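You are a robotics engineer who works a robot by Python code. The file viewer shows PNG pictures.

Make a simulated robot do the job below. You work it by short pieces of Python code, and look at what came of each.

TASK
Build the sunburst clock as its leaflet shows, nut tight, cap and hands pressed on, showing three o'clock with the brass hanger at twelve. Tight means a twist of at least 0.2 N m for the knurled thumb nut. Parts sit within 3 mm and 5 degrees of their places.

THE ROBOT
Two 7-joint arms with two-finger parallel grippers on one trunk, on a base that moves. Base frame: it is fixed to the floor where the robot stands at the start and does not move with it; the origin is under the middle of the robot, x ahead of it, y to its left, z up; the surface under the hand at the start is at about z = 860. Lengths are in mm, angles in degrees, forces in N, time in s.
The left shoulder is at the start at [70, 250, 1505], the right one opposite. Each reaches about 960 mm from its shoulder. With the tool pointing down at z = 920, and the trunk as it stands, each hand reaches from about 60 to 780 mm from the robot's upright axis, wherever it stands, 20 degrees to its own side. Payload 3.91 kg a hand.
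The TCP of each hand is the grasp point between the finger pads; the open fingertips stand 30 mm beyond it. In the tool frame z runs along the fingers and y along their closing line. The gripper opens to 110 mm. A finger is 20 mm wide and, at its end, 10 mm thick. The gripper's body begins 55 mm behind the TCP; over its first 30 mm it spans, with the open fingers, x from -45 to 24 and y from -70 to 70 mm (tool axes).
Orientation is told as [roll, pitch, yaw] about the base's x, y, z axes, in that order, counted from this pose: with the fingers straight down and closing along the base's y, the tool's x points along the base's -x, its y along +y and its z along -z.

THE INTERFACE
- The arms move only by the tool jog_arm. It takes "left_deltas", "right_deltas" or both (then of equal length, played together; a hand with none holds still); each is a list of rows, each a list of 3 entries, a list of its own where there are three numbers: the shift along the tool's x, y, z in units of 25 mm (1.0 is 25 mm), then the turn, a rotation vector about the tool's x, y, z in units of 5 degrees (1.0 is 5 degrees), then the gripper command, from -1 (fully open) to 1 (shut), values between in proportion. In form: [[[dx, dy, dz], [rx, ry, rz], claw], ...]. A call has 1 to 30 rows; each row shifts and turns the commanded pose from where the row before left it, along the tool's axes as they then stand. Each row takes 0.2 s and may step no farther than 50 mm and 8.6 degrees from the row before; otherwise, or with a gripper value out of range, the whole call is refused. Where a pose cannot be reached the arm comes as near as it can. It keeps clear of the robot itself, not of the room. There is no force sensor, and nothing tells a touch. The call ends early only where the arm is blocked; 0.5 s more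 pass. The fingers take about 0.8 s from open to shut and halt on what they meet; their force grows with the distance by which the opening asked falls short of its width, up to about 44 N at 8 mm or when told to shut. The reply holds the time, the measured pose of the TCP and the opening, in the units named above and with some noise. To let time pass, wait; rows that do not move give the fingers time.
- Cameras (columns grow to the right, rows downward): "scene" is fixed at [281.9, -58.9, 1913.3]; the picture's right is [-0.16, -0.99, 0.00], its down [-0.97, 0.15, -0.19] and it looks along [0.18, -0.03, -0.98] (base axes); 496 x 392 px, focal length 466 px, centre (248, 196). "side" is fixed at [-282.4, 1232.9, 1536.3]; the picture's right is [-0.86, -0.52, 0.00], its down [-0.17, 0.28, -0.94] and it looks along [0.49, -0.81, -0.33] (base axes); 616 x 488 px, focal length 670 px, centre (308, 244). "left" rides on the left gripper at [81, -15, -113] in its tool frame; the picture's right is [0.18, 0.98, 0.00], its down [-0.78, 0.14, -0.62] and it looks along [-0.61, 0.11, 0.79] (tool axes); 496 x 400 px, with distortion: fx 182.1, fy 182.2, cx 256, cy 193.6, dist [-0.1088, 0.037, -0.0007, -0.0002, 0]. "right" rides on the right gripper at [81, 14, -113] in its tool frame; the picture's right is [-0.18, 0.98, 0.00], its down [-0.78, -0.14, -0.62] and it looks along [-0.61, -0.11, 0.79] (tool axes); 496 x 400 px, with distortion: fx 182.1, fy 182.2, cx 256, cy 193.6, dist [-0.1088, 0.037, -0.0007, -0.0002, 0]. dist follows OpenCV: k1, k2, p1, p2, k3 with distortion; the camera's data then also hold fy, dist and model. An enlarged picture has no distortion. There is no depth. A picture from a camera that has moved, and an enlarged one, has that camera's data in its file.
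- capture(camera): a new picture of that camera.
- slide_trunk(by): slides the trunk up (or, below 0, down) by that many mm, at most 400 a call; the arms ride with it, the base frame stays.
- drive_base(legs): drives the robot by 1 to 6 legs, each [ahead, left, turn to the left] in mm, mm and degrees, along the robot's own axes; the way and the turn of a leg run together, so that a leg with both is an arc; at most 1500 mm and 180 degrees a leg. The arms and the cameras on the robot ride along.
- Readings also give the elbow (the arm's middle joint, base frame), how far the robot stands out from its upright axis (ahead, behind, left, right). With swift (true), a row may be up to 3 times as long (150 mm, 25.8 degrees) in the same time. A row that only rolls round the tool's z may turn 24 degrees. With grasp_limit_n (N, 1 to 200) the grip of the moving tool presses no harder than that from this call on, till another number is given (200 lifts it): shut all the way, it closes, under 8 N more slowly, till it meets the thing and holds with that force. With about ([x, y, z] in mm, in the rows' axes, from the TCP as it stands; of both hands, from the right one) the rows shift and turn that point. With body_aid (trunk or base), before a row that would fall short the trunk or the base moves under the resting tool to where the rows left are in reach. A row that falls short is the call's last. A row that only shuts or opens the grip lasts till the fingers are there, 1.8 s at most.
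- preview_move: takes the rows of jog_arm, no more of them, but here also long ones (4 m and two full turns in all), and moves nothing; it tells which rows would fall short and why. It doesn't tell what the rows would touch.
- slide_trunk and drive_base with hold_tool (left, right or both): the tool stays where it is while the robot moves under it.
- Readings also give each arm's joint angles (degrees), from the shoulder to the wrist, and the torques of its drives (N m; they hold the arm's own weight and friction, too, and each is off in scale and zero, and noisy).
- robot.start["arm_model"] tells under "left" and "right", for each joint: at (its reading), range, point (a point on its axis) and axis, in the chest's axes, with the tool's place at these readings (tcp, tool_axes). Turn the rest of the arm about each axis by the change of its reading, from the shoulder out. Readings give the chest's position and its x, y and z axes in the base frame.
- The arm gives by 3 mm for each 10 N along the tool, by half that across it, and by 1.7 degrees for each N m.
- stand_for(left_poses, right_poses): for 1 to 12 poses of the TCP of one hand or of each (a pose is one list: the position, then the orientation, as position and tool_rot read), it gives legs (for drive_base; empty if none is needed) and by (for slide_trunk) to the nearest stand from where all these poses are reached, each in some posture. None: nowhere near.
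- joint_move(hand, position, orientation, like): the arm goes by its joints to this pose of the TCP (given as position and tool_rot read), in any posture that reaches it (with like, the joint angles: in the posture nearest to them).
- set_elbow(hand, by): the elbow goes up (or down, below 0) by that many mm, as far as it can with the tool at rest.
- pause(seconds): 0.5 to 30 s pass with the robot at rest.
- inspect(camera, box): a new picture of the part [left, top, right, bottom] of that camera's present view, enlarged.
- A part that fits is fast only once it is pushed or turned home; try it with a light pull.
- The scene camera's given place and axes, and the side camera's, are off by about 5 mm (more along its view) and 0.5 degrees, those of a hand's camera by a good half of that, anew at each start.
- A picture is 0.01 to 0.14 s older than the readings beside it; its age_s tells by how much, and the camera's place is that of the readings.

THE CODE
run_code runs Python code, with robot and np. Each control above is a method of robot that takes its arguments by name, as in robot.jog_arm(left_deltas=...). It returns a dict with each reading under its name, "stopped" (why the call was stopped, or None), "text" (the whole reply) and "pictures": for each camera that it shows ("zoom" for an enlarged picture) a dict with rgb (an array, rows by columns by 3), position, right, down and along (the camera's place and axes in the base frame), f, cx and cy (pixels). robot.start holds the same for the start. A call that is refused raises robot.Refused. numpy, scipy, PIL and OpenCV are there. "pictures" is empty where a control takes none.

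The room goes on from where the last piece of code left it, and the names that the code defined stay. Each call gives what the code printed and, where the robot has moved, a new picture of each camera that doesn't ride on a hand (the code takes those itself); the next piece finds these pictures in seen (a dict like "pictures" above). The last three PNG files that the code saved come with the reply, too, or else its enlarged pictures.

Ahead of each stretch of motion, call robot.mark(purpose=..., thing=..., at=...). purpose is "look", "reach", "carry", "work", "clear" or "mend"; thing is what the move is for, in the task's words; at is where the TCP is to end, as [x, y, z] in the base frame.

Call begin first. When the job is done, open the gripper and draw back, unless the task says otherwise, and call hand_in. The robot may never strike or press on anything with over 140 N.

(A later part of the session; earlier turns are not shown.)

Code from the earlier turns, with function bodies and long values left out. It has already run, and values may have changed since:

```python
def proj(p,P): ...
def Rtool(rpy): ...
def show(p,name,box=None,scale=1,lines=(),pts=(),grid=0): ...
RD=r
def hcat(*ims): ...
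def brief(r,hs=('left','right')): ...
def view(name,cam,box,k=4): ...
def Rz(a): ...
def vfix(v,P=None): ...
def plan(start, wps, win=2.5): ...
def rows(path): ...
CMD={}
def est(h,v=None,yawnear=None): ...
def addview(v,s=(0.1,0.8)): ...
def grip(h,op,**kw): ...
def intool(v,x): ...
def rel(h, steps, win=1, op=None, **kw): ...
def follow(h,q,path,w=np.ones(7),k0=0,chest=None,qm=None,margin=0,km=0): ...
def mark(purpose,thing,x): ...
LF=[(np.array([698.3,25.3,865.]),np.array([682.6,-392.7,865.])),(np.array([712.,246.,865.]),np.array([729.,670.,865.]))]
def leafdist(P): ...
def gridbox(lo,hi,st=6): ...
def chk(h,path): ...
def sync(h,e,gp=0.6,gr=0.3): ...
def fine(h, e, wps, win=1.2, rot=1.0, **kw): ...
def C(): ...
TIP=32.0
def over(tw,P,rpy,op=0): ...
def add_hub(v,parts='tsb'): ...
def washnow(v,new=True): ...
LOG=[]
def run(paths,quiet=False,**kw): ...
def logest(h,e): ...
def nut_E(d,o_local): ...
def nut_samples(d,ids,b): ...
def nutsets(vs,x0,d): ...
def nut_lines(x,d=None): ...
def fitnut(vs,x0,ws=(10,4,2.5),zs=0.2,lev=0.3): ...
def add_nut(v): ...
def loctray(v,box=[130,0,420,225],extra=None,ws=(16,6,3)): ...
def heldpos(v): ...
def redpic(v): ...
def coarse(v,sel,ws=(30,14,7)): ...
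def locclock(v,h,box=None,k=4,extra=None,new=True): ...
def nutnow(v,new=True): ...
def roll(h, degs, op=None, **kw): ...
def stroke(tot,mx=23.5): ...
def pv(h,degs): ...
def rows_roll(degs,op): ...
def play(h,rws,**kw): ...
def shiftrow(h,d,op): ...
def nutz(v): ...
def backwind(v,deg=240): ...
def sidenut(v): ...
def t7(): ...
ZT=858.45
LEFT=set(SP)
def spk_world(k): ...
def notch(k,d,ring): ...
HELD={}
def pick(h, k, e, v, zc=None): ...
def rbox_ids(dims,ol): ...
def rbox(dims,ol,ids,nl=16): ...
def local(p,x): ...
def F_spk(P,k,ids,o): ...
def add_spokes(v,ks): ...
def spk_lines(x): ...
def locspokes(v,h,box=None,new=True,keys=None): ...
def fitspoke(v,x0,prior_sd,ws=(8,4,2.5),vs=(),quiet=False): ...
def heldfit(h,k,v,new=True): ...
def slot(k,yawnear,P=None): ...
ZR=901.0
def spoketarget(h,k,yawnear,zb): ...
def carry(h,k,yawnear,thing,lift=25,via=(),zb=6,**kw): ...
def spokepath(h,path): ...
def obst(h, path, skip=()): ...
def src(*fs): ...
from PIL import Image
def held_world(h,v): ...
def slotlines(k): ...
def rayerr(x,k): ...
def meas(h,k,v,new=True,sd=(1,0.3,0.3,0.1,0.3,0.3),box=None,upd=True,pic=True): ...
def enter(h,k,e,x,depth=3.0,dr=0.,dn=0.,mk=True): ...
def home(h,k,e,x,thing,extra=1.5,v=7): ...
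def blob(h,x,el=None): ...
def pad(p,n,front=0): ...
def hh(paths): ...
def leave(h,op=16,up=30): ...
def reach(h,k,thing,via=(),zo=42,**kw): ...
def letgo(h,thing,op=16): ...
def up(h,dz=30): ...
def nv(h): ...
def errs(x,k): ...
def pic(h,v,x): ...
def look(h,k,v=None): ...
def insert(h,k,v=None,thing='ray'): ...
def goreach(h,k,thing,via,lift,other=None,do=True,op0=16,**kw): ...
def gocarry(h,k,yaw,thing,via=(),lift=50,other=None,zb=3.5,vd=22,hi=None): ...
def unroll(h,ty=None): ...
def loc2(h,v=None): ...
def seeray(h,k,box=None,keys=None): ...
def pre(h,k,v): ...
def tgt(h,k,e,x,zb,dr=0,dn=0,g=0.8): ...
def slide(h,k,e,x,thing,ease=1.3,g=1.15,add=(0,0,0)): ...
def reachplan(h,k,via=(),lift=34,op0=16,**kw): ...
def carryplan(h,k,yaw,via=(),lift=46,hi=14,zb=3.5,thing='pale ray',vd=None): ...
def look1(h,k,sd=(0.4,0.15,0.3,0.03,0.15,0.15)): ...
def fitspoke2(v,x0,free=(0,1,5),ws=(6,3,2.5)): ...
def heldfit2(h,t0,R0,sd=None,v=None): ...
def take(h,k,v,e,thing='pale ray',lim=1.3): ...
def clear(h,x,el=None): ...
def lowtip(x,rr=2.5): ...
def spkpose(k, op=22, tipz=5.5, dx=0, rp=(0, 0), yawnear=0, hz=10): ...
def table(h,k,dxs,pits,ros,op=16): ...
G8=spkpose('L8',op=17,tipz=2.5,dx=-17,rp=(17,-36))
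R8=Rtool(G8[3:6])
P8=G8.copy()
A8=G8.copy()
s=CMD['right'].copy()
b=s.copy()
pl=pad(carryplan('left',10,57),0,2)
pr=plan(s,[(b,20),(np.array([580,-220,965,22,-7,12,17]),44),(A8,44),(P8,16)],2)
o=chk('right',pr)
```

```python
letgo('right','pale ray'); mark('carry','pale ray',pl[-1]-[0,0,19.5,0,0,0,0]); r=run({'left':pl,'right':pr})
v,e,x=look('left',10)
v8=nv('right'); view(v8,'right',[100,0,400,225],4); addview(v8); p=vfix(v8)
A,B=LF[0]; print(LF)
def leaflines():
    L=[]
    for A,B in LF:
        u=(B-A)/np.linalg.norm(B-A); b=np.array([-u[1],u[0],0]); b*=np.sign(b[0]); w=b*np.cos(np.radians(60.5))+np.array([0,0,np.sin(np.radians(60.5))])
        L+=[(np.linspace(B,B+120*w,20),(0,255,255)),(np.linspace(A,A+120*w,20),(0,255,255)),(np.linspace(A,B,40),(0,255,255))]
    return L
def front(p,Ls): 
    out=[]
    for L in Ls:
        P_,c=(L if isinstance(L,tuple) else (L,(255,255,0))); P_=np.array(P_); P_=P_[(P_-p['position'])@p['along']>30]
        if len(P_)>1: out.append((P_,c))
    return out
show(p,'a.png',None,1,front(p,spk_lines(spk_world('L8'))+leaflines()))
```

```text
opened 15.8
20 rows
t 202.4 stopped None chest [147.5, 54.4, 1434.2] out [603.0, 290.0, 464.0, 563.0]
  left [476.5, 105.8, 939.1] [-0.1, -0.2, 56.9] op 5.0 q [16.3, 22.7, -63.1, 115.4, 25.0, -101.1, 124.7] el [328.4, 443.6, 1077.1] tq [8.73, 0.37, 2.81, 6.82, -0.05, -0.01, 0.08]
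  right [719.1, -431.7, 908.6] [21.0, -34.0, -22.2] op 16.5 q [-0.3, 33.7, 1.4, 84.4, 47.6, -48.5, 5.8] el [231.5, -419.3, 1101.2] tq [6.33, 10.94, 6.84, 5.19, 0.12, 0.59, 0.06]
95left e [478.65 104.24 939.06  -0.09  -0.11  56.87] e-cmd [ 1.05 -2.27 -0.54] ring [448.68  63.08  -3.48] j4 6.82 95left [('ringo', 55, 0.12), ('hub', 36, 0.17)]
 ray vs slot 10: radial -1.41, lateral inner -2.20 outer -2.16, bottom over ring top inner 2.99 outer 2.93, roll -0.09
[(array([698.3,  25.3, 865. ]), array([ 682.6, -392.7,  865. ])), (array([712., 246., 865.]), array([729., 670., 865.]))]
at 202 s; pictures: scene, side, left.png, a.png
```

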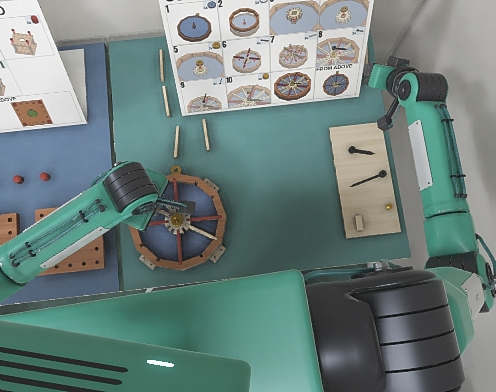

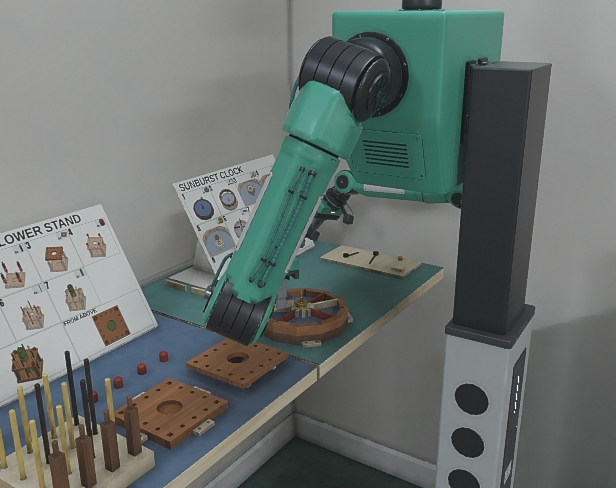

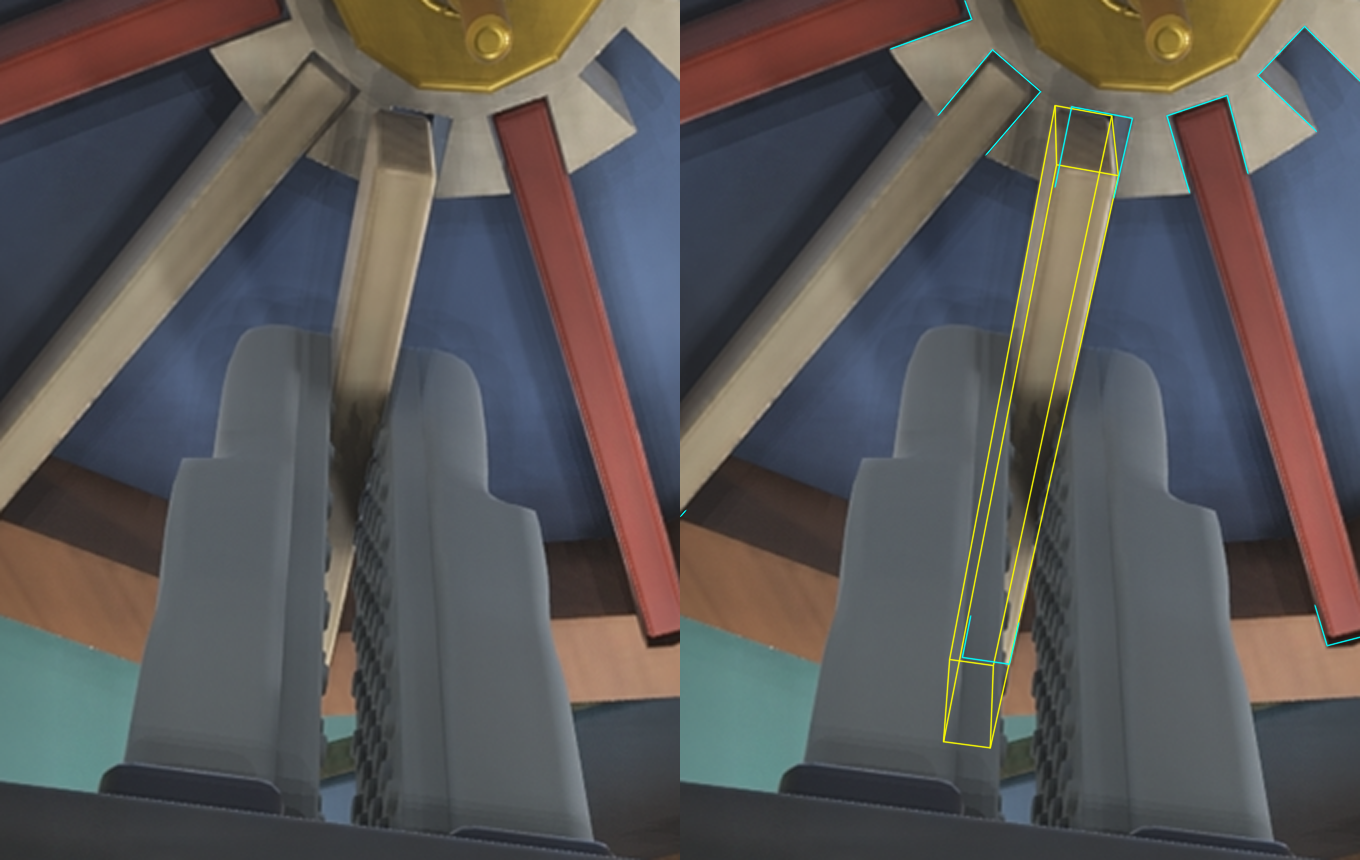

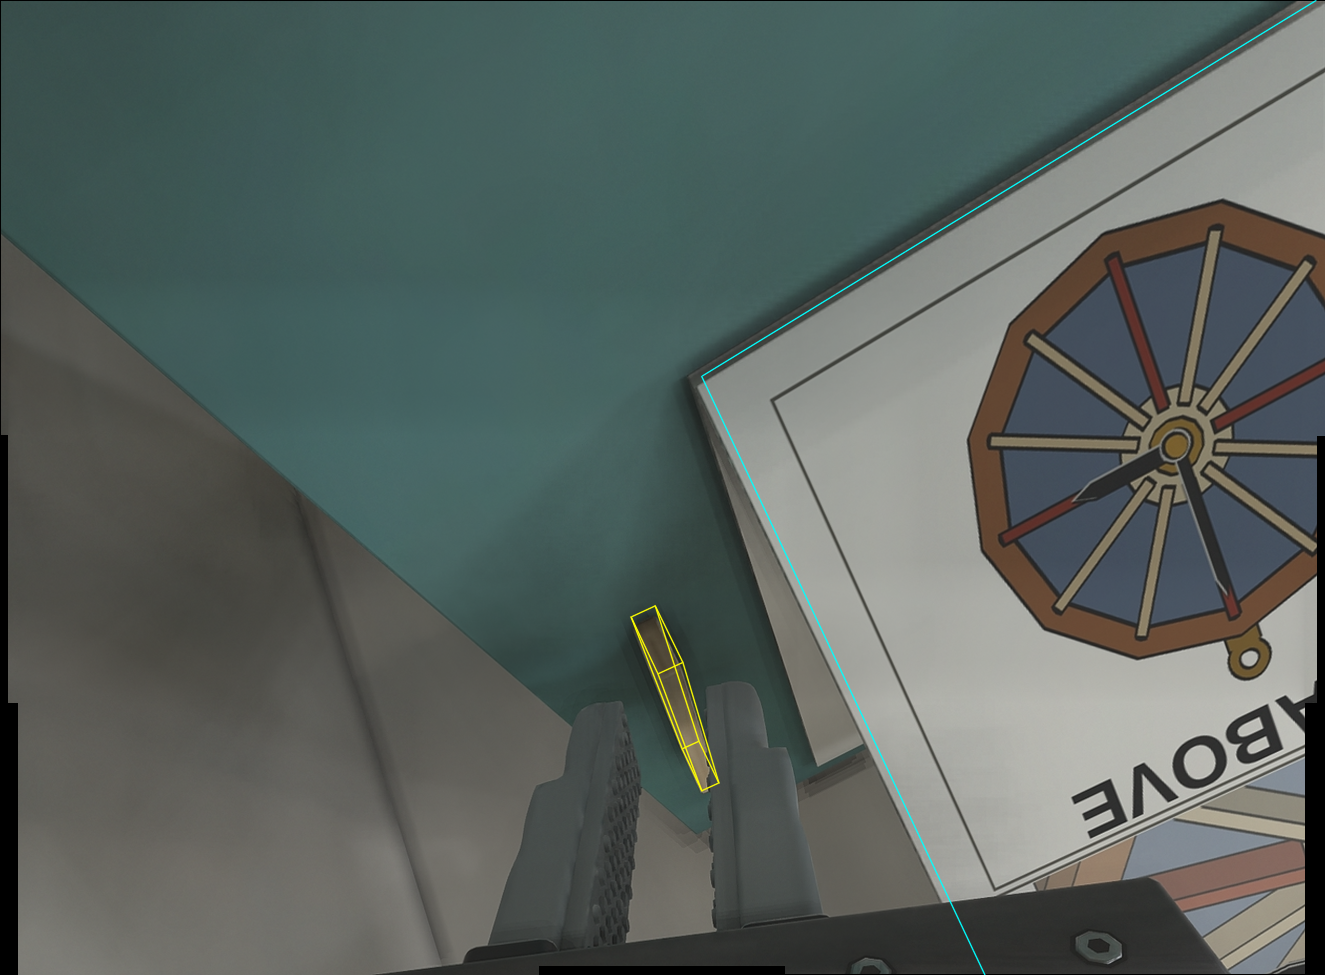

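```python
mark('carry','pale ray',CMD['left'][:3]-[0,0,19])
v,e,x=insert('left',10,v,'pale ray')
```

```text
95left e [478.64 104.23 939.08  -0.09  -0.14  56.87] e-cmd [ 1.05 -2.29 -0.52] ring [448.7   63.12  -3.49] j4 6.82 95left [('ringo', 55, 0.14), ('hub', 36, 0.18)]
 ray vs slot 10: radial -1.43, lateral inner -2.20 outer -2.16, bottom over ring top inner 2.99 outer 2.97, roll -0.09
97left e [477.5  107.25 937.68  -0.1   -0.16  56.86] e-cmd [ 0.72 -1.16 -0.23] ring [448.72  63.16  -3.48] j4 7.11 97left [('ringo', 54, 0.13), ('hub', 36, 0.2)]
 ray vs slot 10: radial 0.46, lateral inner 0.41 outer 0.41, bottom over ring top inner 1.58 outer 1.59, roll -0.10
98left e [477.64 107.12 932.92  -0.2   -0.09  56.8 ] e-cmd [ 0.76 -0.78 -0.4 ] ring [448.64  63.13  -3.47] j4 6.53 98left [('ringo', 51, 0.06), ('hub', 36, 0.18)]
 ray vs slot 10: radial 0.43, lateral inner 0.21 outer 0.05, bottom over ring top inner -3.14 outer -3.22, roll -0.20
t 205.1 stopped None chest [147.9, 53.4, 1432.9] out [603.0, 290.0, 468.0, 563.0]
  left [477.3, 108.1, 919.4] [-0.2, 0.1, 56.8] op 5.0 q [15.3, 23.3, -63.3, 113.3, 24.0, -98.1, 123.7] el [318.0, 446.9, 1075.7] tq [8.2, 2.42, 2.63, 5.6, -0.4, -0.94, 0.14]
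99left e [477.87 107.29 920.28  -0.17  -0.02  56.73] e-cmd [ 0.98 -0.61  1.22] ring [448.74  63.11  -3.42] j4 5.6 99left [('ringo', 46, 0.13), ('hub', 36, 0.17)]
 ray vs slot 10: radial 0.63, lateral inner 0.17 outer -0.07, bottom over ring top inner -15.75 outer -15.92, roll -0.17
at 205 s; pictures: scene, side, left.png
```

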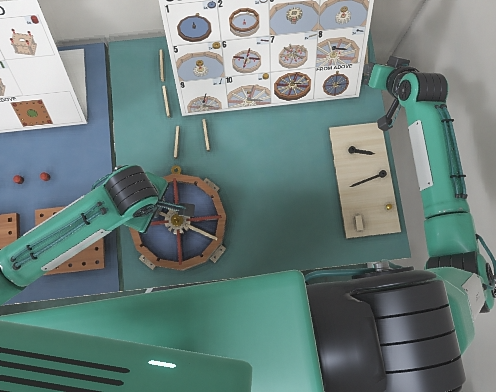

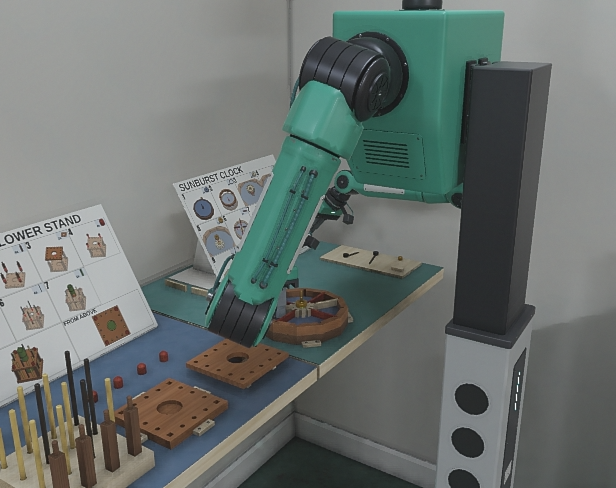

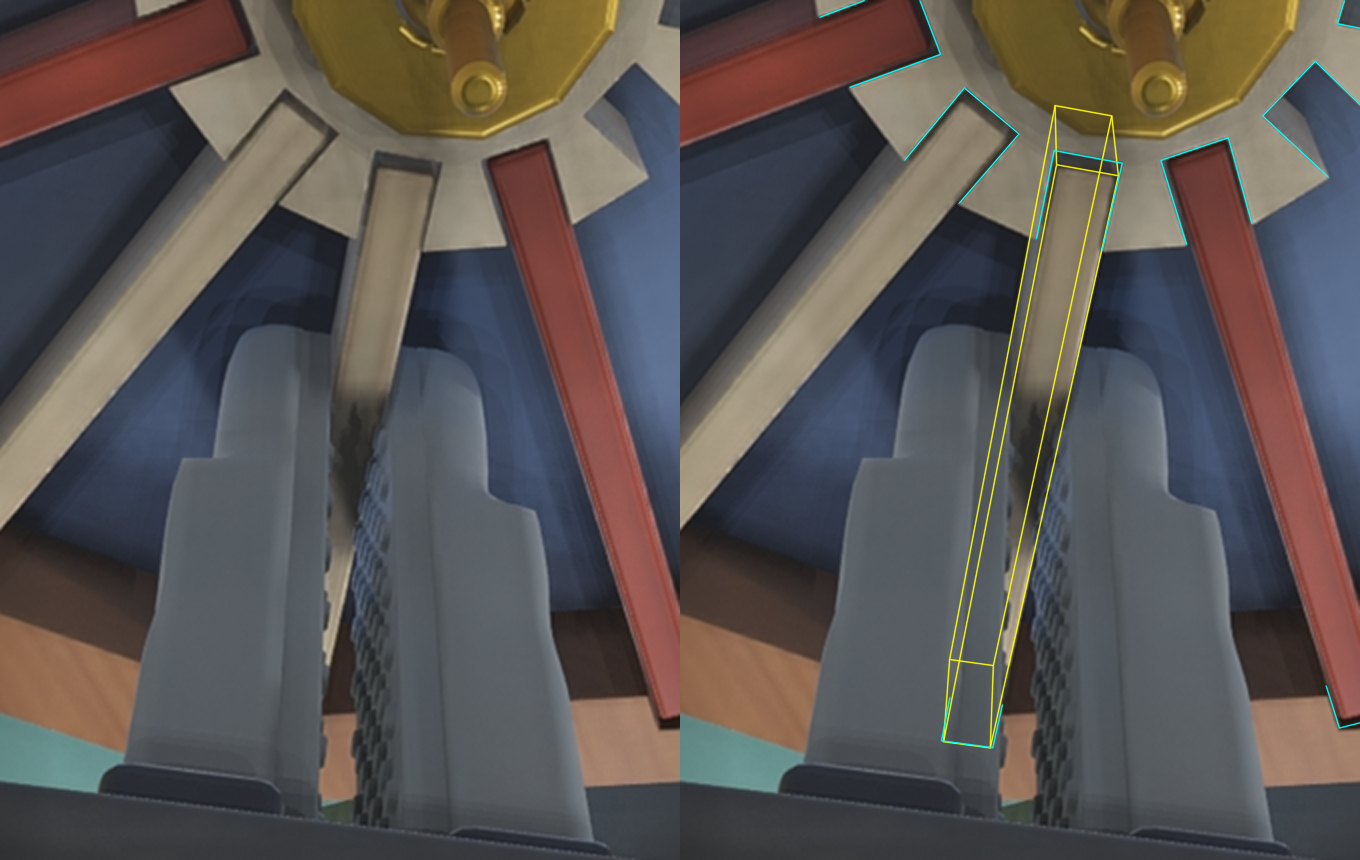

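```python
sync('left',e,0.5,0.3)
v8=nv('right'); view(v8,'right',[150,60,400,225],5); addview(v8); print('raw est',est('right',v8),'reading',RD['right_position'],RD['right_tool_rot'])
e8=locspokes(v8,'right',new=False,keys=['L8']); p=vfix(v8); q=proj(p,spk_world('L8')[:3])[0]; b=[q[0]-170,q[1]-170,q[0]+170,q[1]+200]
Image.fromarray(hcat(show(p,None,b,2),show(p,None,b,2,spk_lines(spk_world('L8'))))).save('a.png')
print(intool(v8,spk_world('L8'))[0], Rtool(P8[3:6]).T@(spk_world('L8')[:3]-P8[:3]), lowtip(e8)-ZT)
```

```text
tracking error [ 0.98 -0.61  1.22 -0.24  0.14 -0.1 ]
raw est [ 719.13 -431.58  908.93   20.95  -33.99  -22.14   17.  ] reading [719.0, -432.0, 908.8] [21.0, -34.0, -22.2]
100right est [ 718.38 -430.68  907.06   20.99  -33.96  -22.32   17.  ] sd [0.14 0.15 0.06 0.84 0.12 0.57] e-cmd [-1.78  1.5  -5.13  0.29  0.24 -0.37]
100right [('L8', 25, 0.16)]
[-16.27  -0.19  64.1 ] [-11.42  -0.58  67.2 ] 14.319960837219014
at 205 s; pictures: a.png
```

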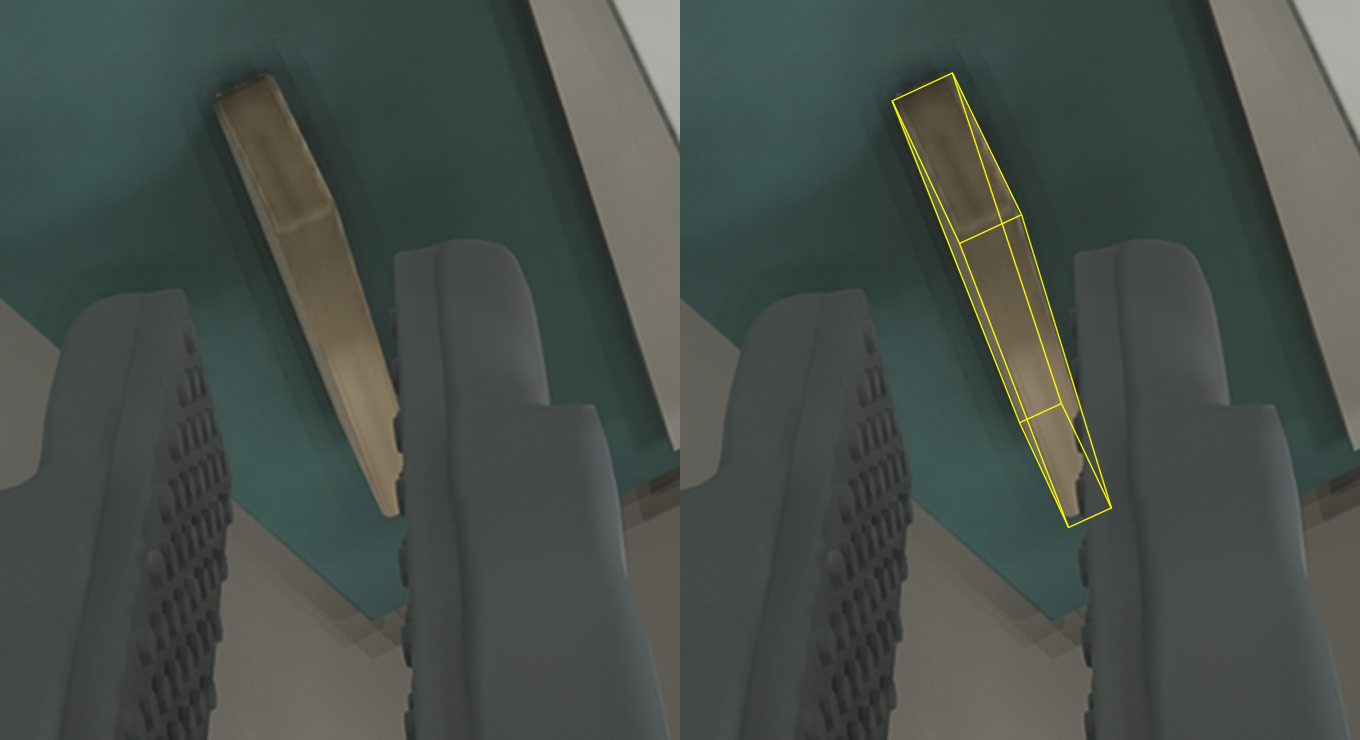

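```python
mark('reach','pale ray',G8); t=G8.copy(); t[2]-=0.5
r=fine('right',e8,[(t,7)],win=1.2)
v8=nv('right'); view(v8,'right',[150,60,400,225],5); addview(v8); print('raw est',est('right',v8))
e8=locspokes(v8,'right',new=False,keys=['L8']); p=vfix(v8); q=proj(p,spk_world('L8')[:3])[0]; b=[q[0]-170,q[1]-220,q[0]+170,q[1]+200]
Image.fromarray(hcat(show(p,None,b,2),show(p,None,b,2,spk_lines(spk_world('L8'))))).save('a.png')
print(intool(v8,spk_world('L8'))[0], Rtool(G8[3:6]).T@(spk_world('L8')[:3]-G8[:3]), lowtip(e8)-ZT)
```

```text
4 rows
t 206.3 stopped None chest [148.0, 53.4, 1432.9] out [618.0, 290.0, 468.0, 563.0]
  right [734.5, -431.4, 897.8] [20.5, -34.5, -21.4] op 16.5 q [2.5, 32.9, -0.2, 80.5, 47.8, -47.0, 3.5] el [248.3, -410.1, 1099.2] tq [7.44, 10.59, 6.08, 4.84, 0.21, 0.68, 0.02]
raw est [ 734.04 -430.75  897.51   20.5   -34.53  -21.39   17.  ]
101right est [ 733.9  -430.16  895.47   20.57  -34.5   -21.57   17.  ] sd [0.13 0.15 0.06 0.78 0.1  0.51] e-cmd [-1.68  0.63 -4.33  0.16 -0.05  0.01]
101right [('L8', 26, 0.07)]
[-10.78  -0.01  45.52] [-11.42  -0.58  45.2 ] 2.8769283158987946
at 206 s; pictures: scene, side, a.png
```

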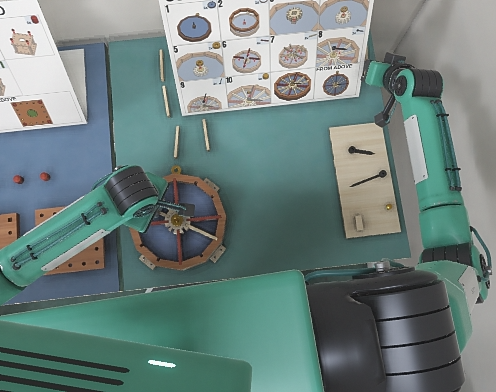

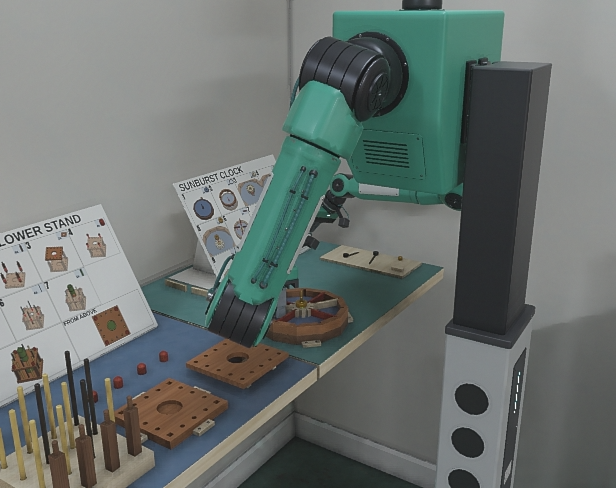

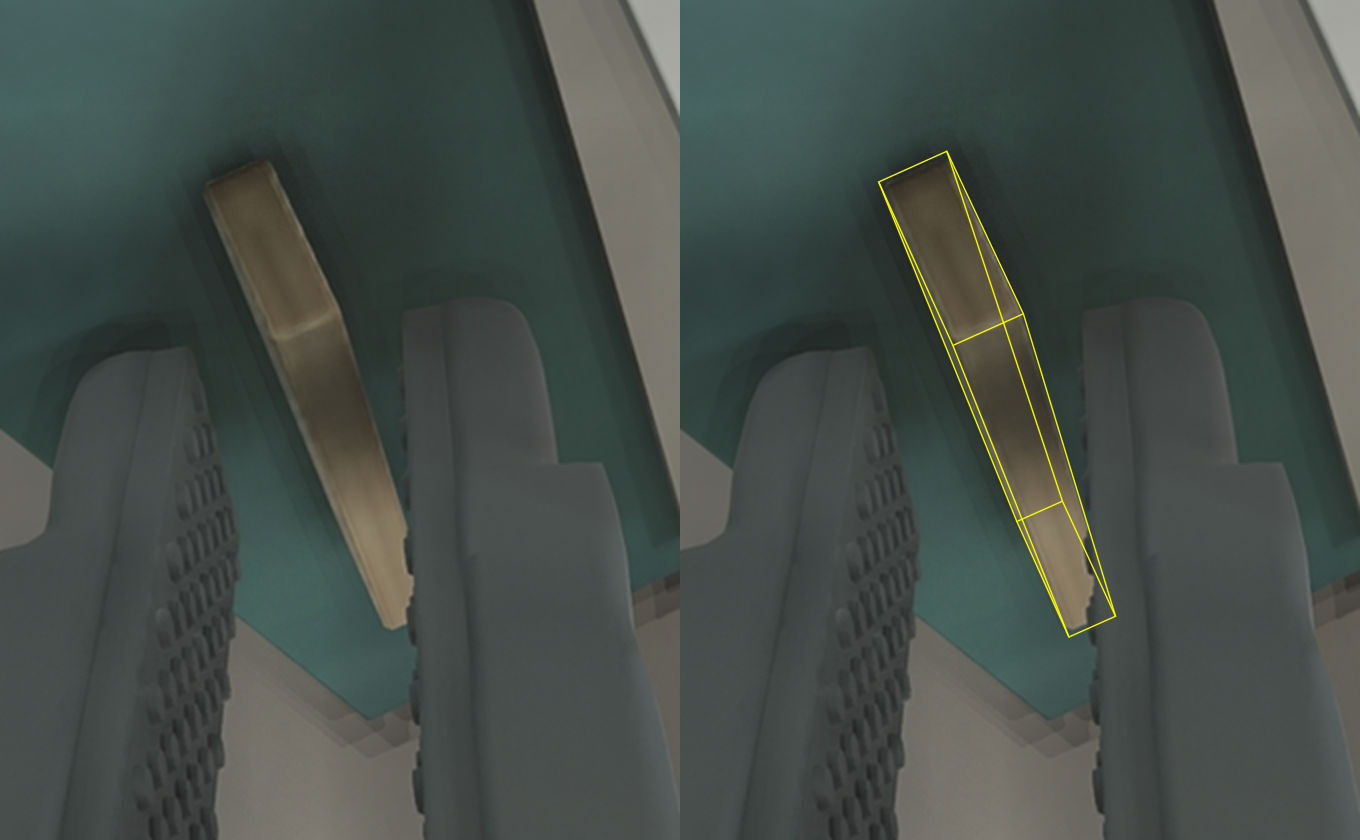

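```python
n8=Rz(-9.96)[:2,1]; rel('right',[([*(n8*0.2),-1.5,0,0,0,12],3)],win=0,quiet=True); r=grip('right',0); brief(r,['right']); LEFT.discard('L8')
v9=nv('right'); view(v9,'right',[190,90,330,225],6); addview(v9); p=vfix(v9); show(p,'a.png',None,1.3)
```

```text
t 207.6 stopped None chest [148.0, 53.4, 1432.9] out [617.0, 290.0, 468.0, 564.0]
  right [733.6, -429.6, 896.8] [20.6, -34.2, -21.4] op 4.6 q [2.6, 32.8, -0.3, 80.1, 48.0, -46.9, 3.3] el [250.7, -409.6, 1097.3] tq [7.49, 11.59, 6.38, 4.78, 0.16, 0.61, 0.04]
at 208 s; pictures: scene, side, a.png
```

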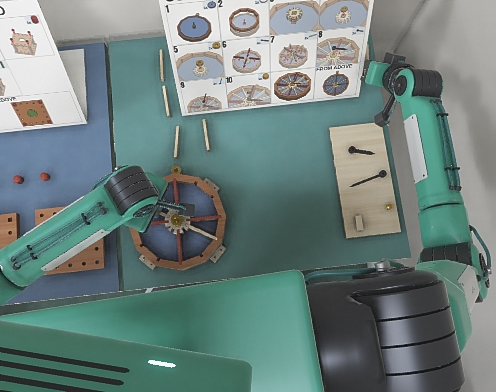

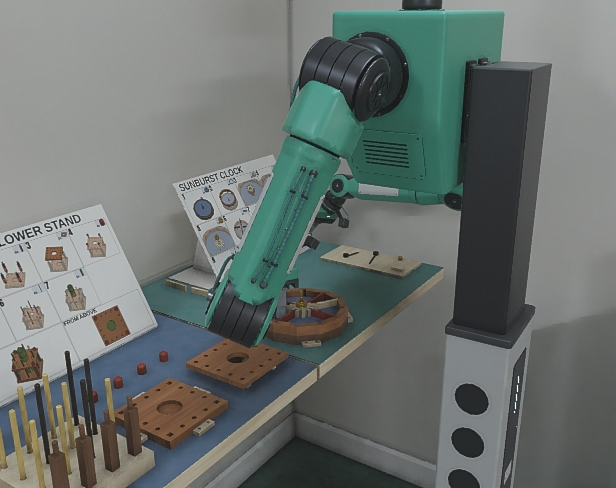

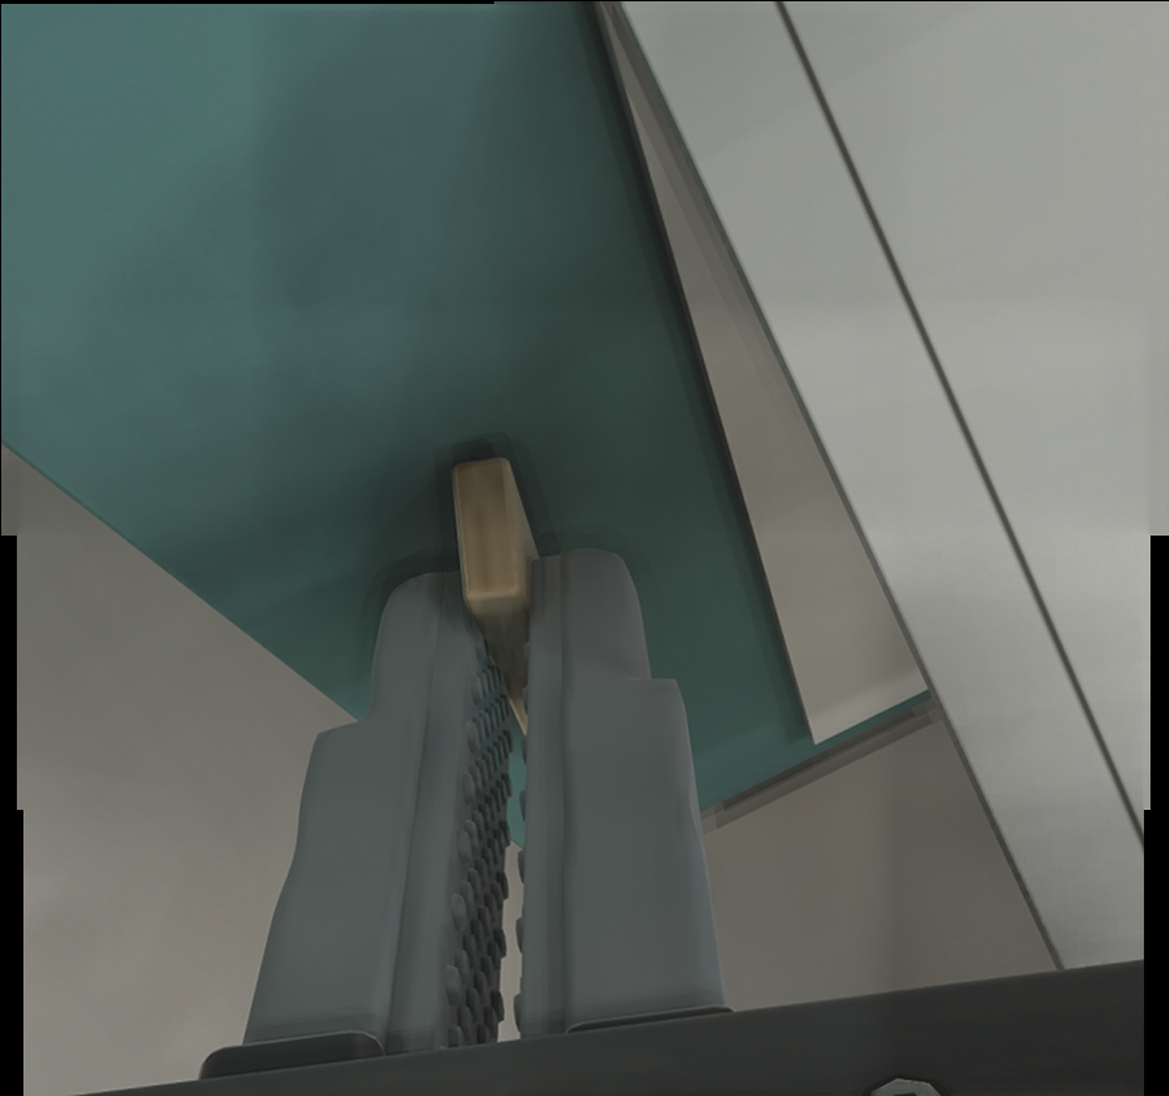

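```python
D_=np.diag([-1.,1,-1])
t0,Rh0=intool(v8,spk_world('L8')); ax=Rh0[:,0].copy(); ax[1]=0; ax/=np.linalg.norm(ax); Rh=np.c_[ax,[0,1,0],np.cross(ax,[0,1,0])]; print(np.degrees(np.arctan2(ax[2],-ax[0])))
HELD['right']=(np.array([-11.5,-0.1,44.0]),Rh)
for free in((0,2),(0,1,2),(0,1,2,3)):
    x,d=fitspoke2(v9,held_world('right',v9),free=free,ws=(14,8,4,2.5)); print(free,intool(v9,x)[0],d)
x,d=fitspoke2(v9,held_world('right',v9),free=(0,1,2),ws=(14,8,4,2.5)); HELD['right']=intool(v9,x)
p=vfix(v9); q=proj(p,x[:3])[0]; b=[q[0]-150,q[1]-200,q[0]+150,q[1]+150]; Image.fromarray(hcat(show(p,None,b,2),show(p,None,b,2,spk_lines(x)))).save('a.png')
t,Rh=HELD['right']; print('tip centre in ray frame',Rh.T@([0,0,TIP]-t),'corners',Rh.T@([10,0,TIP]-t),Rh.T@([-10,0,TIP]-t))
print(spoketarget('right',5,27,ZR+3.5))
table('left','L3',(-14,-10),(-12,-16,-20),(0,-5),op=18)
```

```text
36.16457410197679
n [16] of [16] mad px 0.3
(0, 2) [-13.55  -0.1   45.63] [ 2.62 -0.1 ]
n [15] of [16] mad px 0.11
(0, 1, 2) [-11.94   0.36  41.55] [-1.09  0.46  2.24]
n [15] of [16] mad px 0.1
(0, 1, 2, 3) [-11.94   0.36  41.56] [-1.08  0.46  2.23  0.  ]
n [15] of [16] mad px 0.11
tip centre in ray frame [-15.27  -0.36   0.66] corners [-23.35  -0.36  -5.24] [-7.2  -0.36  6.56]
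[367.4   22.   939.    -0.   -36.16  26.6    0.  ]
L3 dx -14 rolls (0, -5)
-12    8  13   5  57  3.2|   10  18  10  63  4.7|
-16    8  15  11  68  3.1|   10  23  16  74  4.6|
-20    8  19  17  78  3.1|   10  26  21  83  4.5|
L3 dx -10 rolls (0, -5)
-12    8  11   1  53  3.2|   10  14   6  60  4.7|
-16    8  13   8  64  3.1|   10  20  12  71  4.6|
-20    8  17  14  75  3.1|   10  24  18  80  4.5|
at 208 s; pictures: a.png
```

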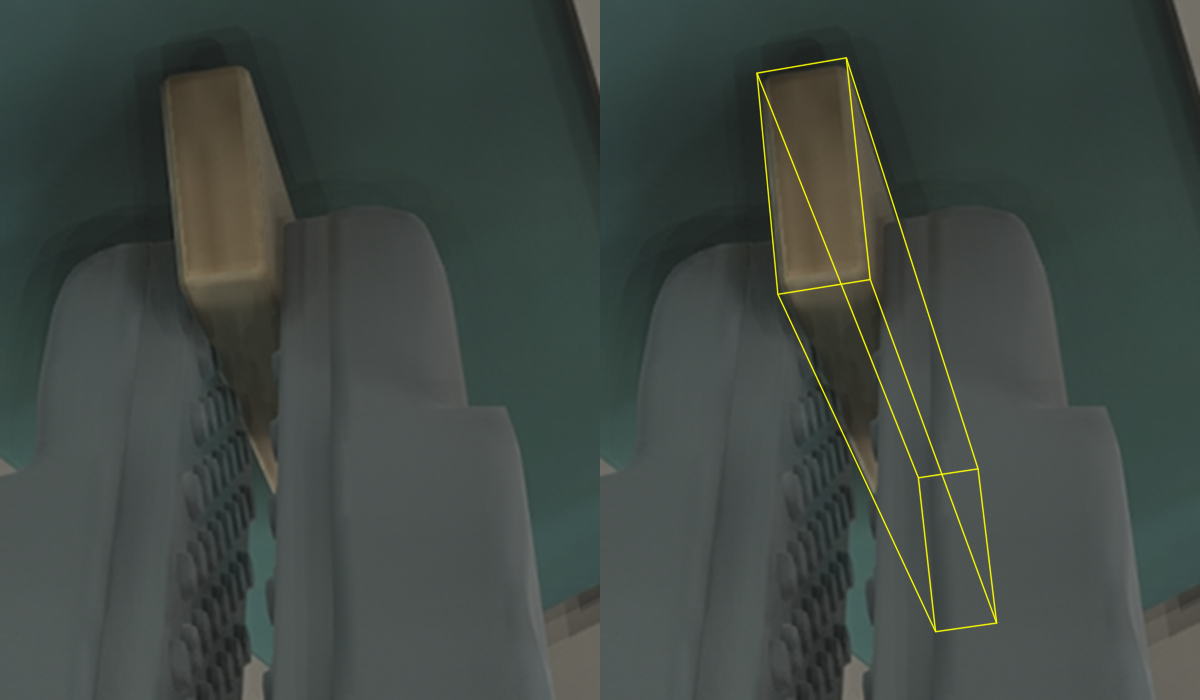

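```python
HELD['right']=(np.array([-11.8,-0.05,44.1]),Rh)
print(CMD['right'],est('right',v9)); sync('right',est('right',v9)-[0,0,0.8,0,0,0,0],0.6,0.3)
T5=spoketarget('right',5,27,ZR+5.5); ov=T5.copy(); ov[2]+=18
s=CMD['right'].copy(); a=s.copy(); a[:3]-=55*Rtool(s[3:6])[:,2]
pr=plan(s,[(a,16),(np.array([610,-405,960,20,-30,-15,0]),36),(np.array([500,-200,965,12,-30,12,0]),44),(ov+[-8,-25,0,0,0,0,0],44),(ov,25),(T5,8)],2); o=chk('right',pr); obst('right',pr); print(o[:,:11].round(0)[::2])
t,Rh=HELD['right']; rayp=lambda x:(gridbox([-37.5,-3,-8],[37.5,3,8],6)@Rh.T+t)@Rtool(x[3:6]).T+x[:3]
print('ray to leaflet',np.round([leafdist(rayp(x)).min() for x in pr]),'ray low',np.round([rayp(x)[:,2].min() for x in pr]))
print('cam low',np.round([(x[:3]+Rtool(x[3:6])@[92,14,-125])[2]-30 for x in pr]))
pl=reachplan('left','L3',tipz=4.5,op=17,dx=-12,rp=(-3,-16),via=[(np.array([640,85,950,-2,-12,12,17]),42)]); hh({'left':pl,'right':pr}); print(pl.round(0)); print(np.round([[clear('left',x)[k] for k in('fing','body','hull')] for x in pl[-8:]]).T)
print(robot.preview_move(right_deltas=rows(pr))['text'])
Image.fromarray(np.zeros((8,8,3),np.uint8)).save('n.png')
```

```text
[ 735.61 -430.59  898.3    20.41  -34.44  -21.58    0.  ] [ 733.88 -429.87  896.14   20.61  -34.34  -21.43    0.  ]
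  tracking error [-1.74  0.72 -2.96  0.19  0.11  0.15]
right elbow y [-413. -417. -423. -429. -436. -444. -450. -450. -445. -439. -431. -422. -407. -385. -359. -331. -302. -275. -250. -236. -234. -235. -235.] 
  end q [-42.   7. -36. 127. -24. -52.   8.] swivel 45.0 q min [-44.   7. -37.  81. -24. -62.   4.] max [  2.  39.   8. 135.  52. -47.  10.]
  clear {'fing': 21, 'body': 15, 'hull': 13, 'flange': 44, 'cam': 79, 'wrist': 54, 'arm': 55} lowest tip 871.8
  over {'hanger': 30.5, 'ring': 5.5, 'nut': -5.5}
[[   2.   33.   -0.   81.   47.  -47.    4.  246. -413. 1098.  -44.]
 [  -1.   35.    2.   86.   48.  -49.    6.  227. -423. 1104.  -46.]
 [  -7.   37.    5.   93.   49.  -52.    8.  197. -436. 1113.  -50.]
 [ -16.   39.    8.  104.   52.  -55.    9.  145. -450. 1131.  -56.]
 [ -23.   38.    6.  114.   48.  -57.   10.  111. -445. 1137.  -57.]
 [ -26.   36.   -0.  122.   39.  -59.   10.   90. -431. 1133.  -54.]
 [ -28.   32.   -9.  129.   28.  -61.   10.   71. -407. 1124.  -46.]
 [ -33.   25.  -18.  134.   11.  -61.    9.   30. -359. 1116.  -24.]
 [ -39.   17.  -27.  134.   -7.  -58.    8.  -17. -302. 1123.   15.]
 [ -44.    9.  -36.  131.  -22.  -54.    8.  -48. -250. 1134.   43.]
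 [ -43.    7.  -37.  128.  -24.  -53.    8.  -45. -234. 1129.   45.]
 [ -42.    7.  -36.  127.  -24.  -52.    8.  -44. -235. 1128.   45.]]
ray to leaflet [ 44.  41.  36.  30.  28.  27.  20.  15.  39.  59.  79. 100. 120. 141. 165. 189. 214. 239. 262. 273. 272. 270. 269. 268.] ray low [861. 863. 872. 884. 896. 905. 911. 916. 919. 919. 920. 920. 921. 921. 922. 922. 923. 923. 924. 924. 921. 914. 908. 906.]
cam low [915. 918. 927. 939. 951. 962. 974. 984. 990. 992. 994. 995. 996. 996. 994. 991. 987. 984. 980. 978. 974. 967. 962. 960.]
left elbow y [446. 447. 446. 443. 441. 438. 435. 433. 430. 421. 407. 396. 392. 389. 387. 387.] 
  end q [ 43.  15. -77.  80.  32. -72.  68.] swivel 59.0 q min [  16.   15.  -77.   80.   25. -102.   68.] max [ 44.  23. -63. 116.  33. -72. 125.]
  clear {'fing': 10, 'body': 19, 'hull': 13, 'flange': 43, 'cam': 93, 'wrist': 70, 'arm': 110} lowest tip 866.0
  over {'ring': 4.2, 'hanger': 29.2}
hand to hand [364 367 372 377 383 377 361 337 306 268 236 207 185 173 171 169 173 180 182 179 180 181 181]
[[477. 108. 920.   0.  -0.  57.  16.]
 [477. 108. 924.   0.  -0.  57.  16.]
 [478. 108. 937.  -0.  -0.  57.  16.]
 [486. 106. 950.  -0.  -1.  54.  16.]
 [506. 104. 953.  -0.  -2.  49.  16.]
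 [531. 100. 952.  -1.  -4.  42.  16.]
 [555.  97. 952.  -1.  -6.  35.  16.]
 [580.  93. 951.  -1.  -8.  28.  17.]
 [605.  90. 951.  -2.  -9.  22.  17.]
 [631.  86. 950.  -2. -11.  15.  17.]
 [662.  77. 947.  -2. -13.   9.  17.]
 [695.  66. 941.  -3. -15.   5.  17.]
 [713.  60. 930.  -3. -16.   3.  17.]
 [717.  59. 916.  -3. -16.   2.  17.]
 [717.  59. 905.  -3. -16.   2.  17.]
 [717.  59. 899.  -3. -16.   2.  17.]
 [717.  59. 897.  -3. -16.   2.  17.]]
[[ 82.  54.  26.  13.  11.  11.  10.  10.]
 [106.  85.  54.  33.  25.  21.  20.  19.]
 [106.  81.  52.  31.  22.  17.  14.  13.]]
every row is in reach
at 208 s; pictures: scene, side, n.png
```

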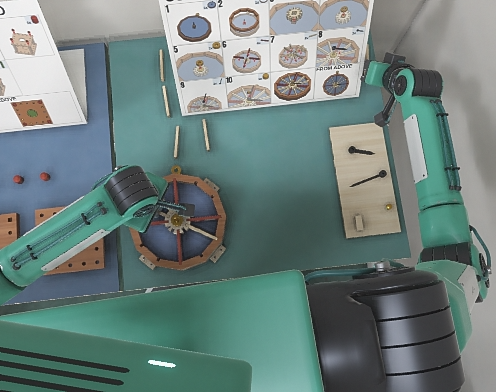

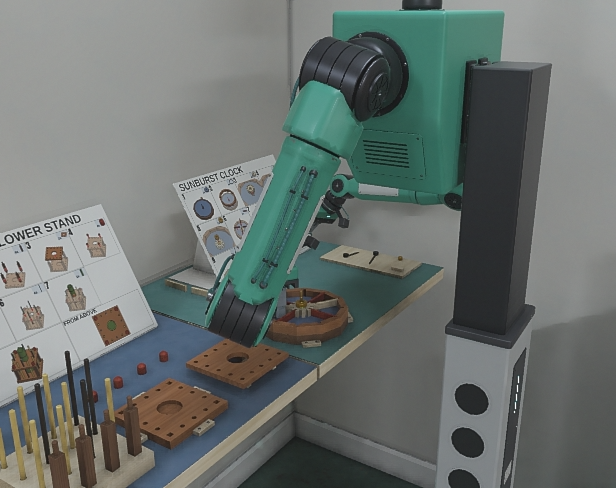

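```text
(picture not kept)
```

```python
pr=plan(s,[(a,16),(np.array([600,-415,960,20,-31,-16,0]),38),(np.array([500,-200,965,12,-31,12,0]),44),(ov+[-8,-25,0,0,0,0,0],44),(ov,25),(T5,8)],2); o=chk('right',pr)
print('ray to leaflet',np.round([leafdist(rayp(x)).min() for x in pr]))
letgo('left','pale ray'); mark('carry','pale ray',T5-[0,0,18,0,0,0,0]); r=run({'left':pl,'right':pr})
v=nv('right'); view(v,'right',[70,0,430,240],4); addview(v); p=vfix(v); show(p,'a.png',None,0.9,slotlines(0)+spk_lines(held_world('right',v)))
view('k5scene','scene',[150,180,240,280],6); view('k5side','side',[275,275,360,345],6)
Image.fromarray(hcat(show(vfix('k5scene'),None,None,1.3),show(vfix('k5side'),None,None,1.5))).save('b.png')
```

```text
right elbow y [-413. -418. -423. -429. -437. -444. -450. -450. -445. -438. -429. -419. -404. -382. -355. -327. -298. -270. -245. -231. -229. -229. -230.] 
  end q [-43.   7. -36. 127. -23. -52.   7.] swivel 46.0 q min [-44.   6. -36.  81. -24. -61.   4.] max [  2.  39.  10. 134.  52. -47.   9.]
  clear {'fing': 21, 'body': 15, 'hull': 13, 'flange': 44, 'cam': 79, 'wrist': 54, 'arm': 55} lowest tip 871.8
ray to leaflet [ 44.  41.  36.  30.  29.  29.  26.  26.  46.  65.  83. 102. 120. 140. 163. 188. 213. 238. 262. 273. 272. 270. 269. 268.]
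opened 15.6
23 rows
t 213.9 stopped None chest [147.1, 55.8, 1433.0] out [600.0, 290.0, 406.0, 367.0]
  left [716.8, 59.7, 896.7] [-3.1, -15.7, 2.6] op 16.6 q [41.6, 13.9, -74.6, 79.1, 30.5, -72.9, 66.9] el [481.2, 380.8, 1145.4] tq [16.61, -1.33, 4.76, 5.21, -0.38, 0.08, 0.13]
  right [364.7, 21.6, 941.3] [0.1, -36.2, 26.7] op 4.6 q [-42.9, 7.0, -35.7, 127.1, -23.3, -51.4, 7.3] el [-45.8, -231.7, 1129.7] tq [-7.12, -4.22, -2.74, 6.04, -0.06, 0.71, 0.08]
at 214 s; pictures: scene, side, a.png, b.png
```

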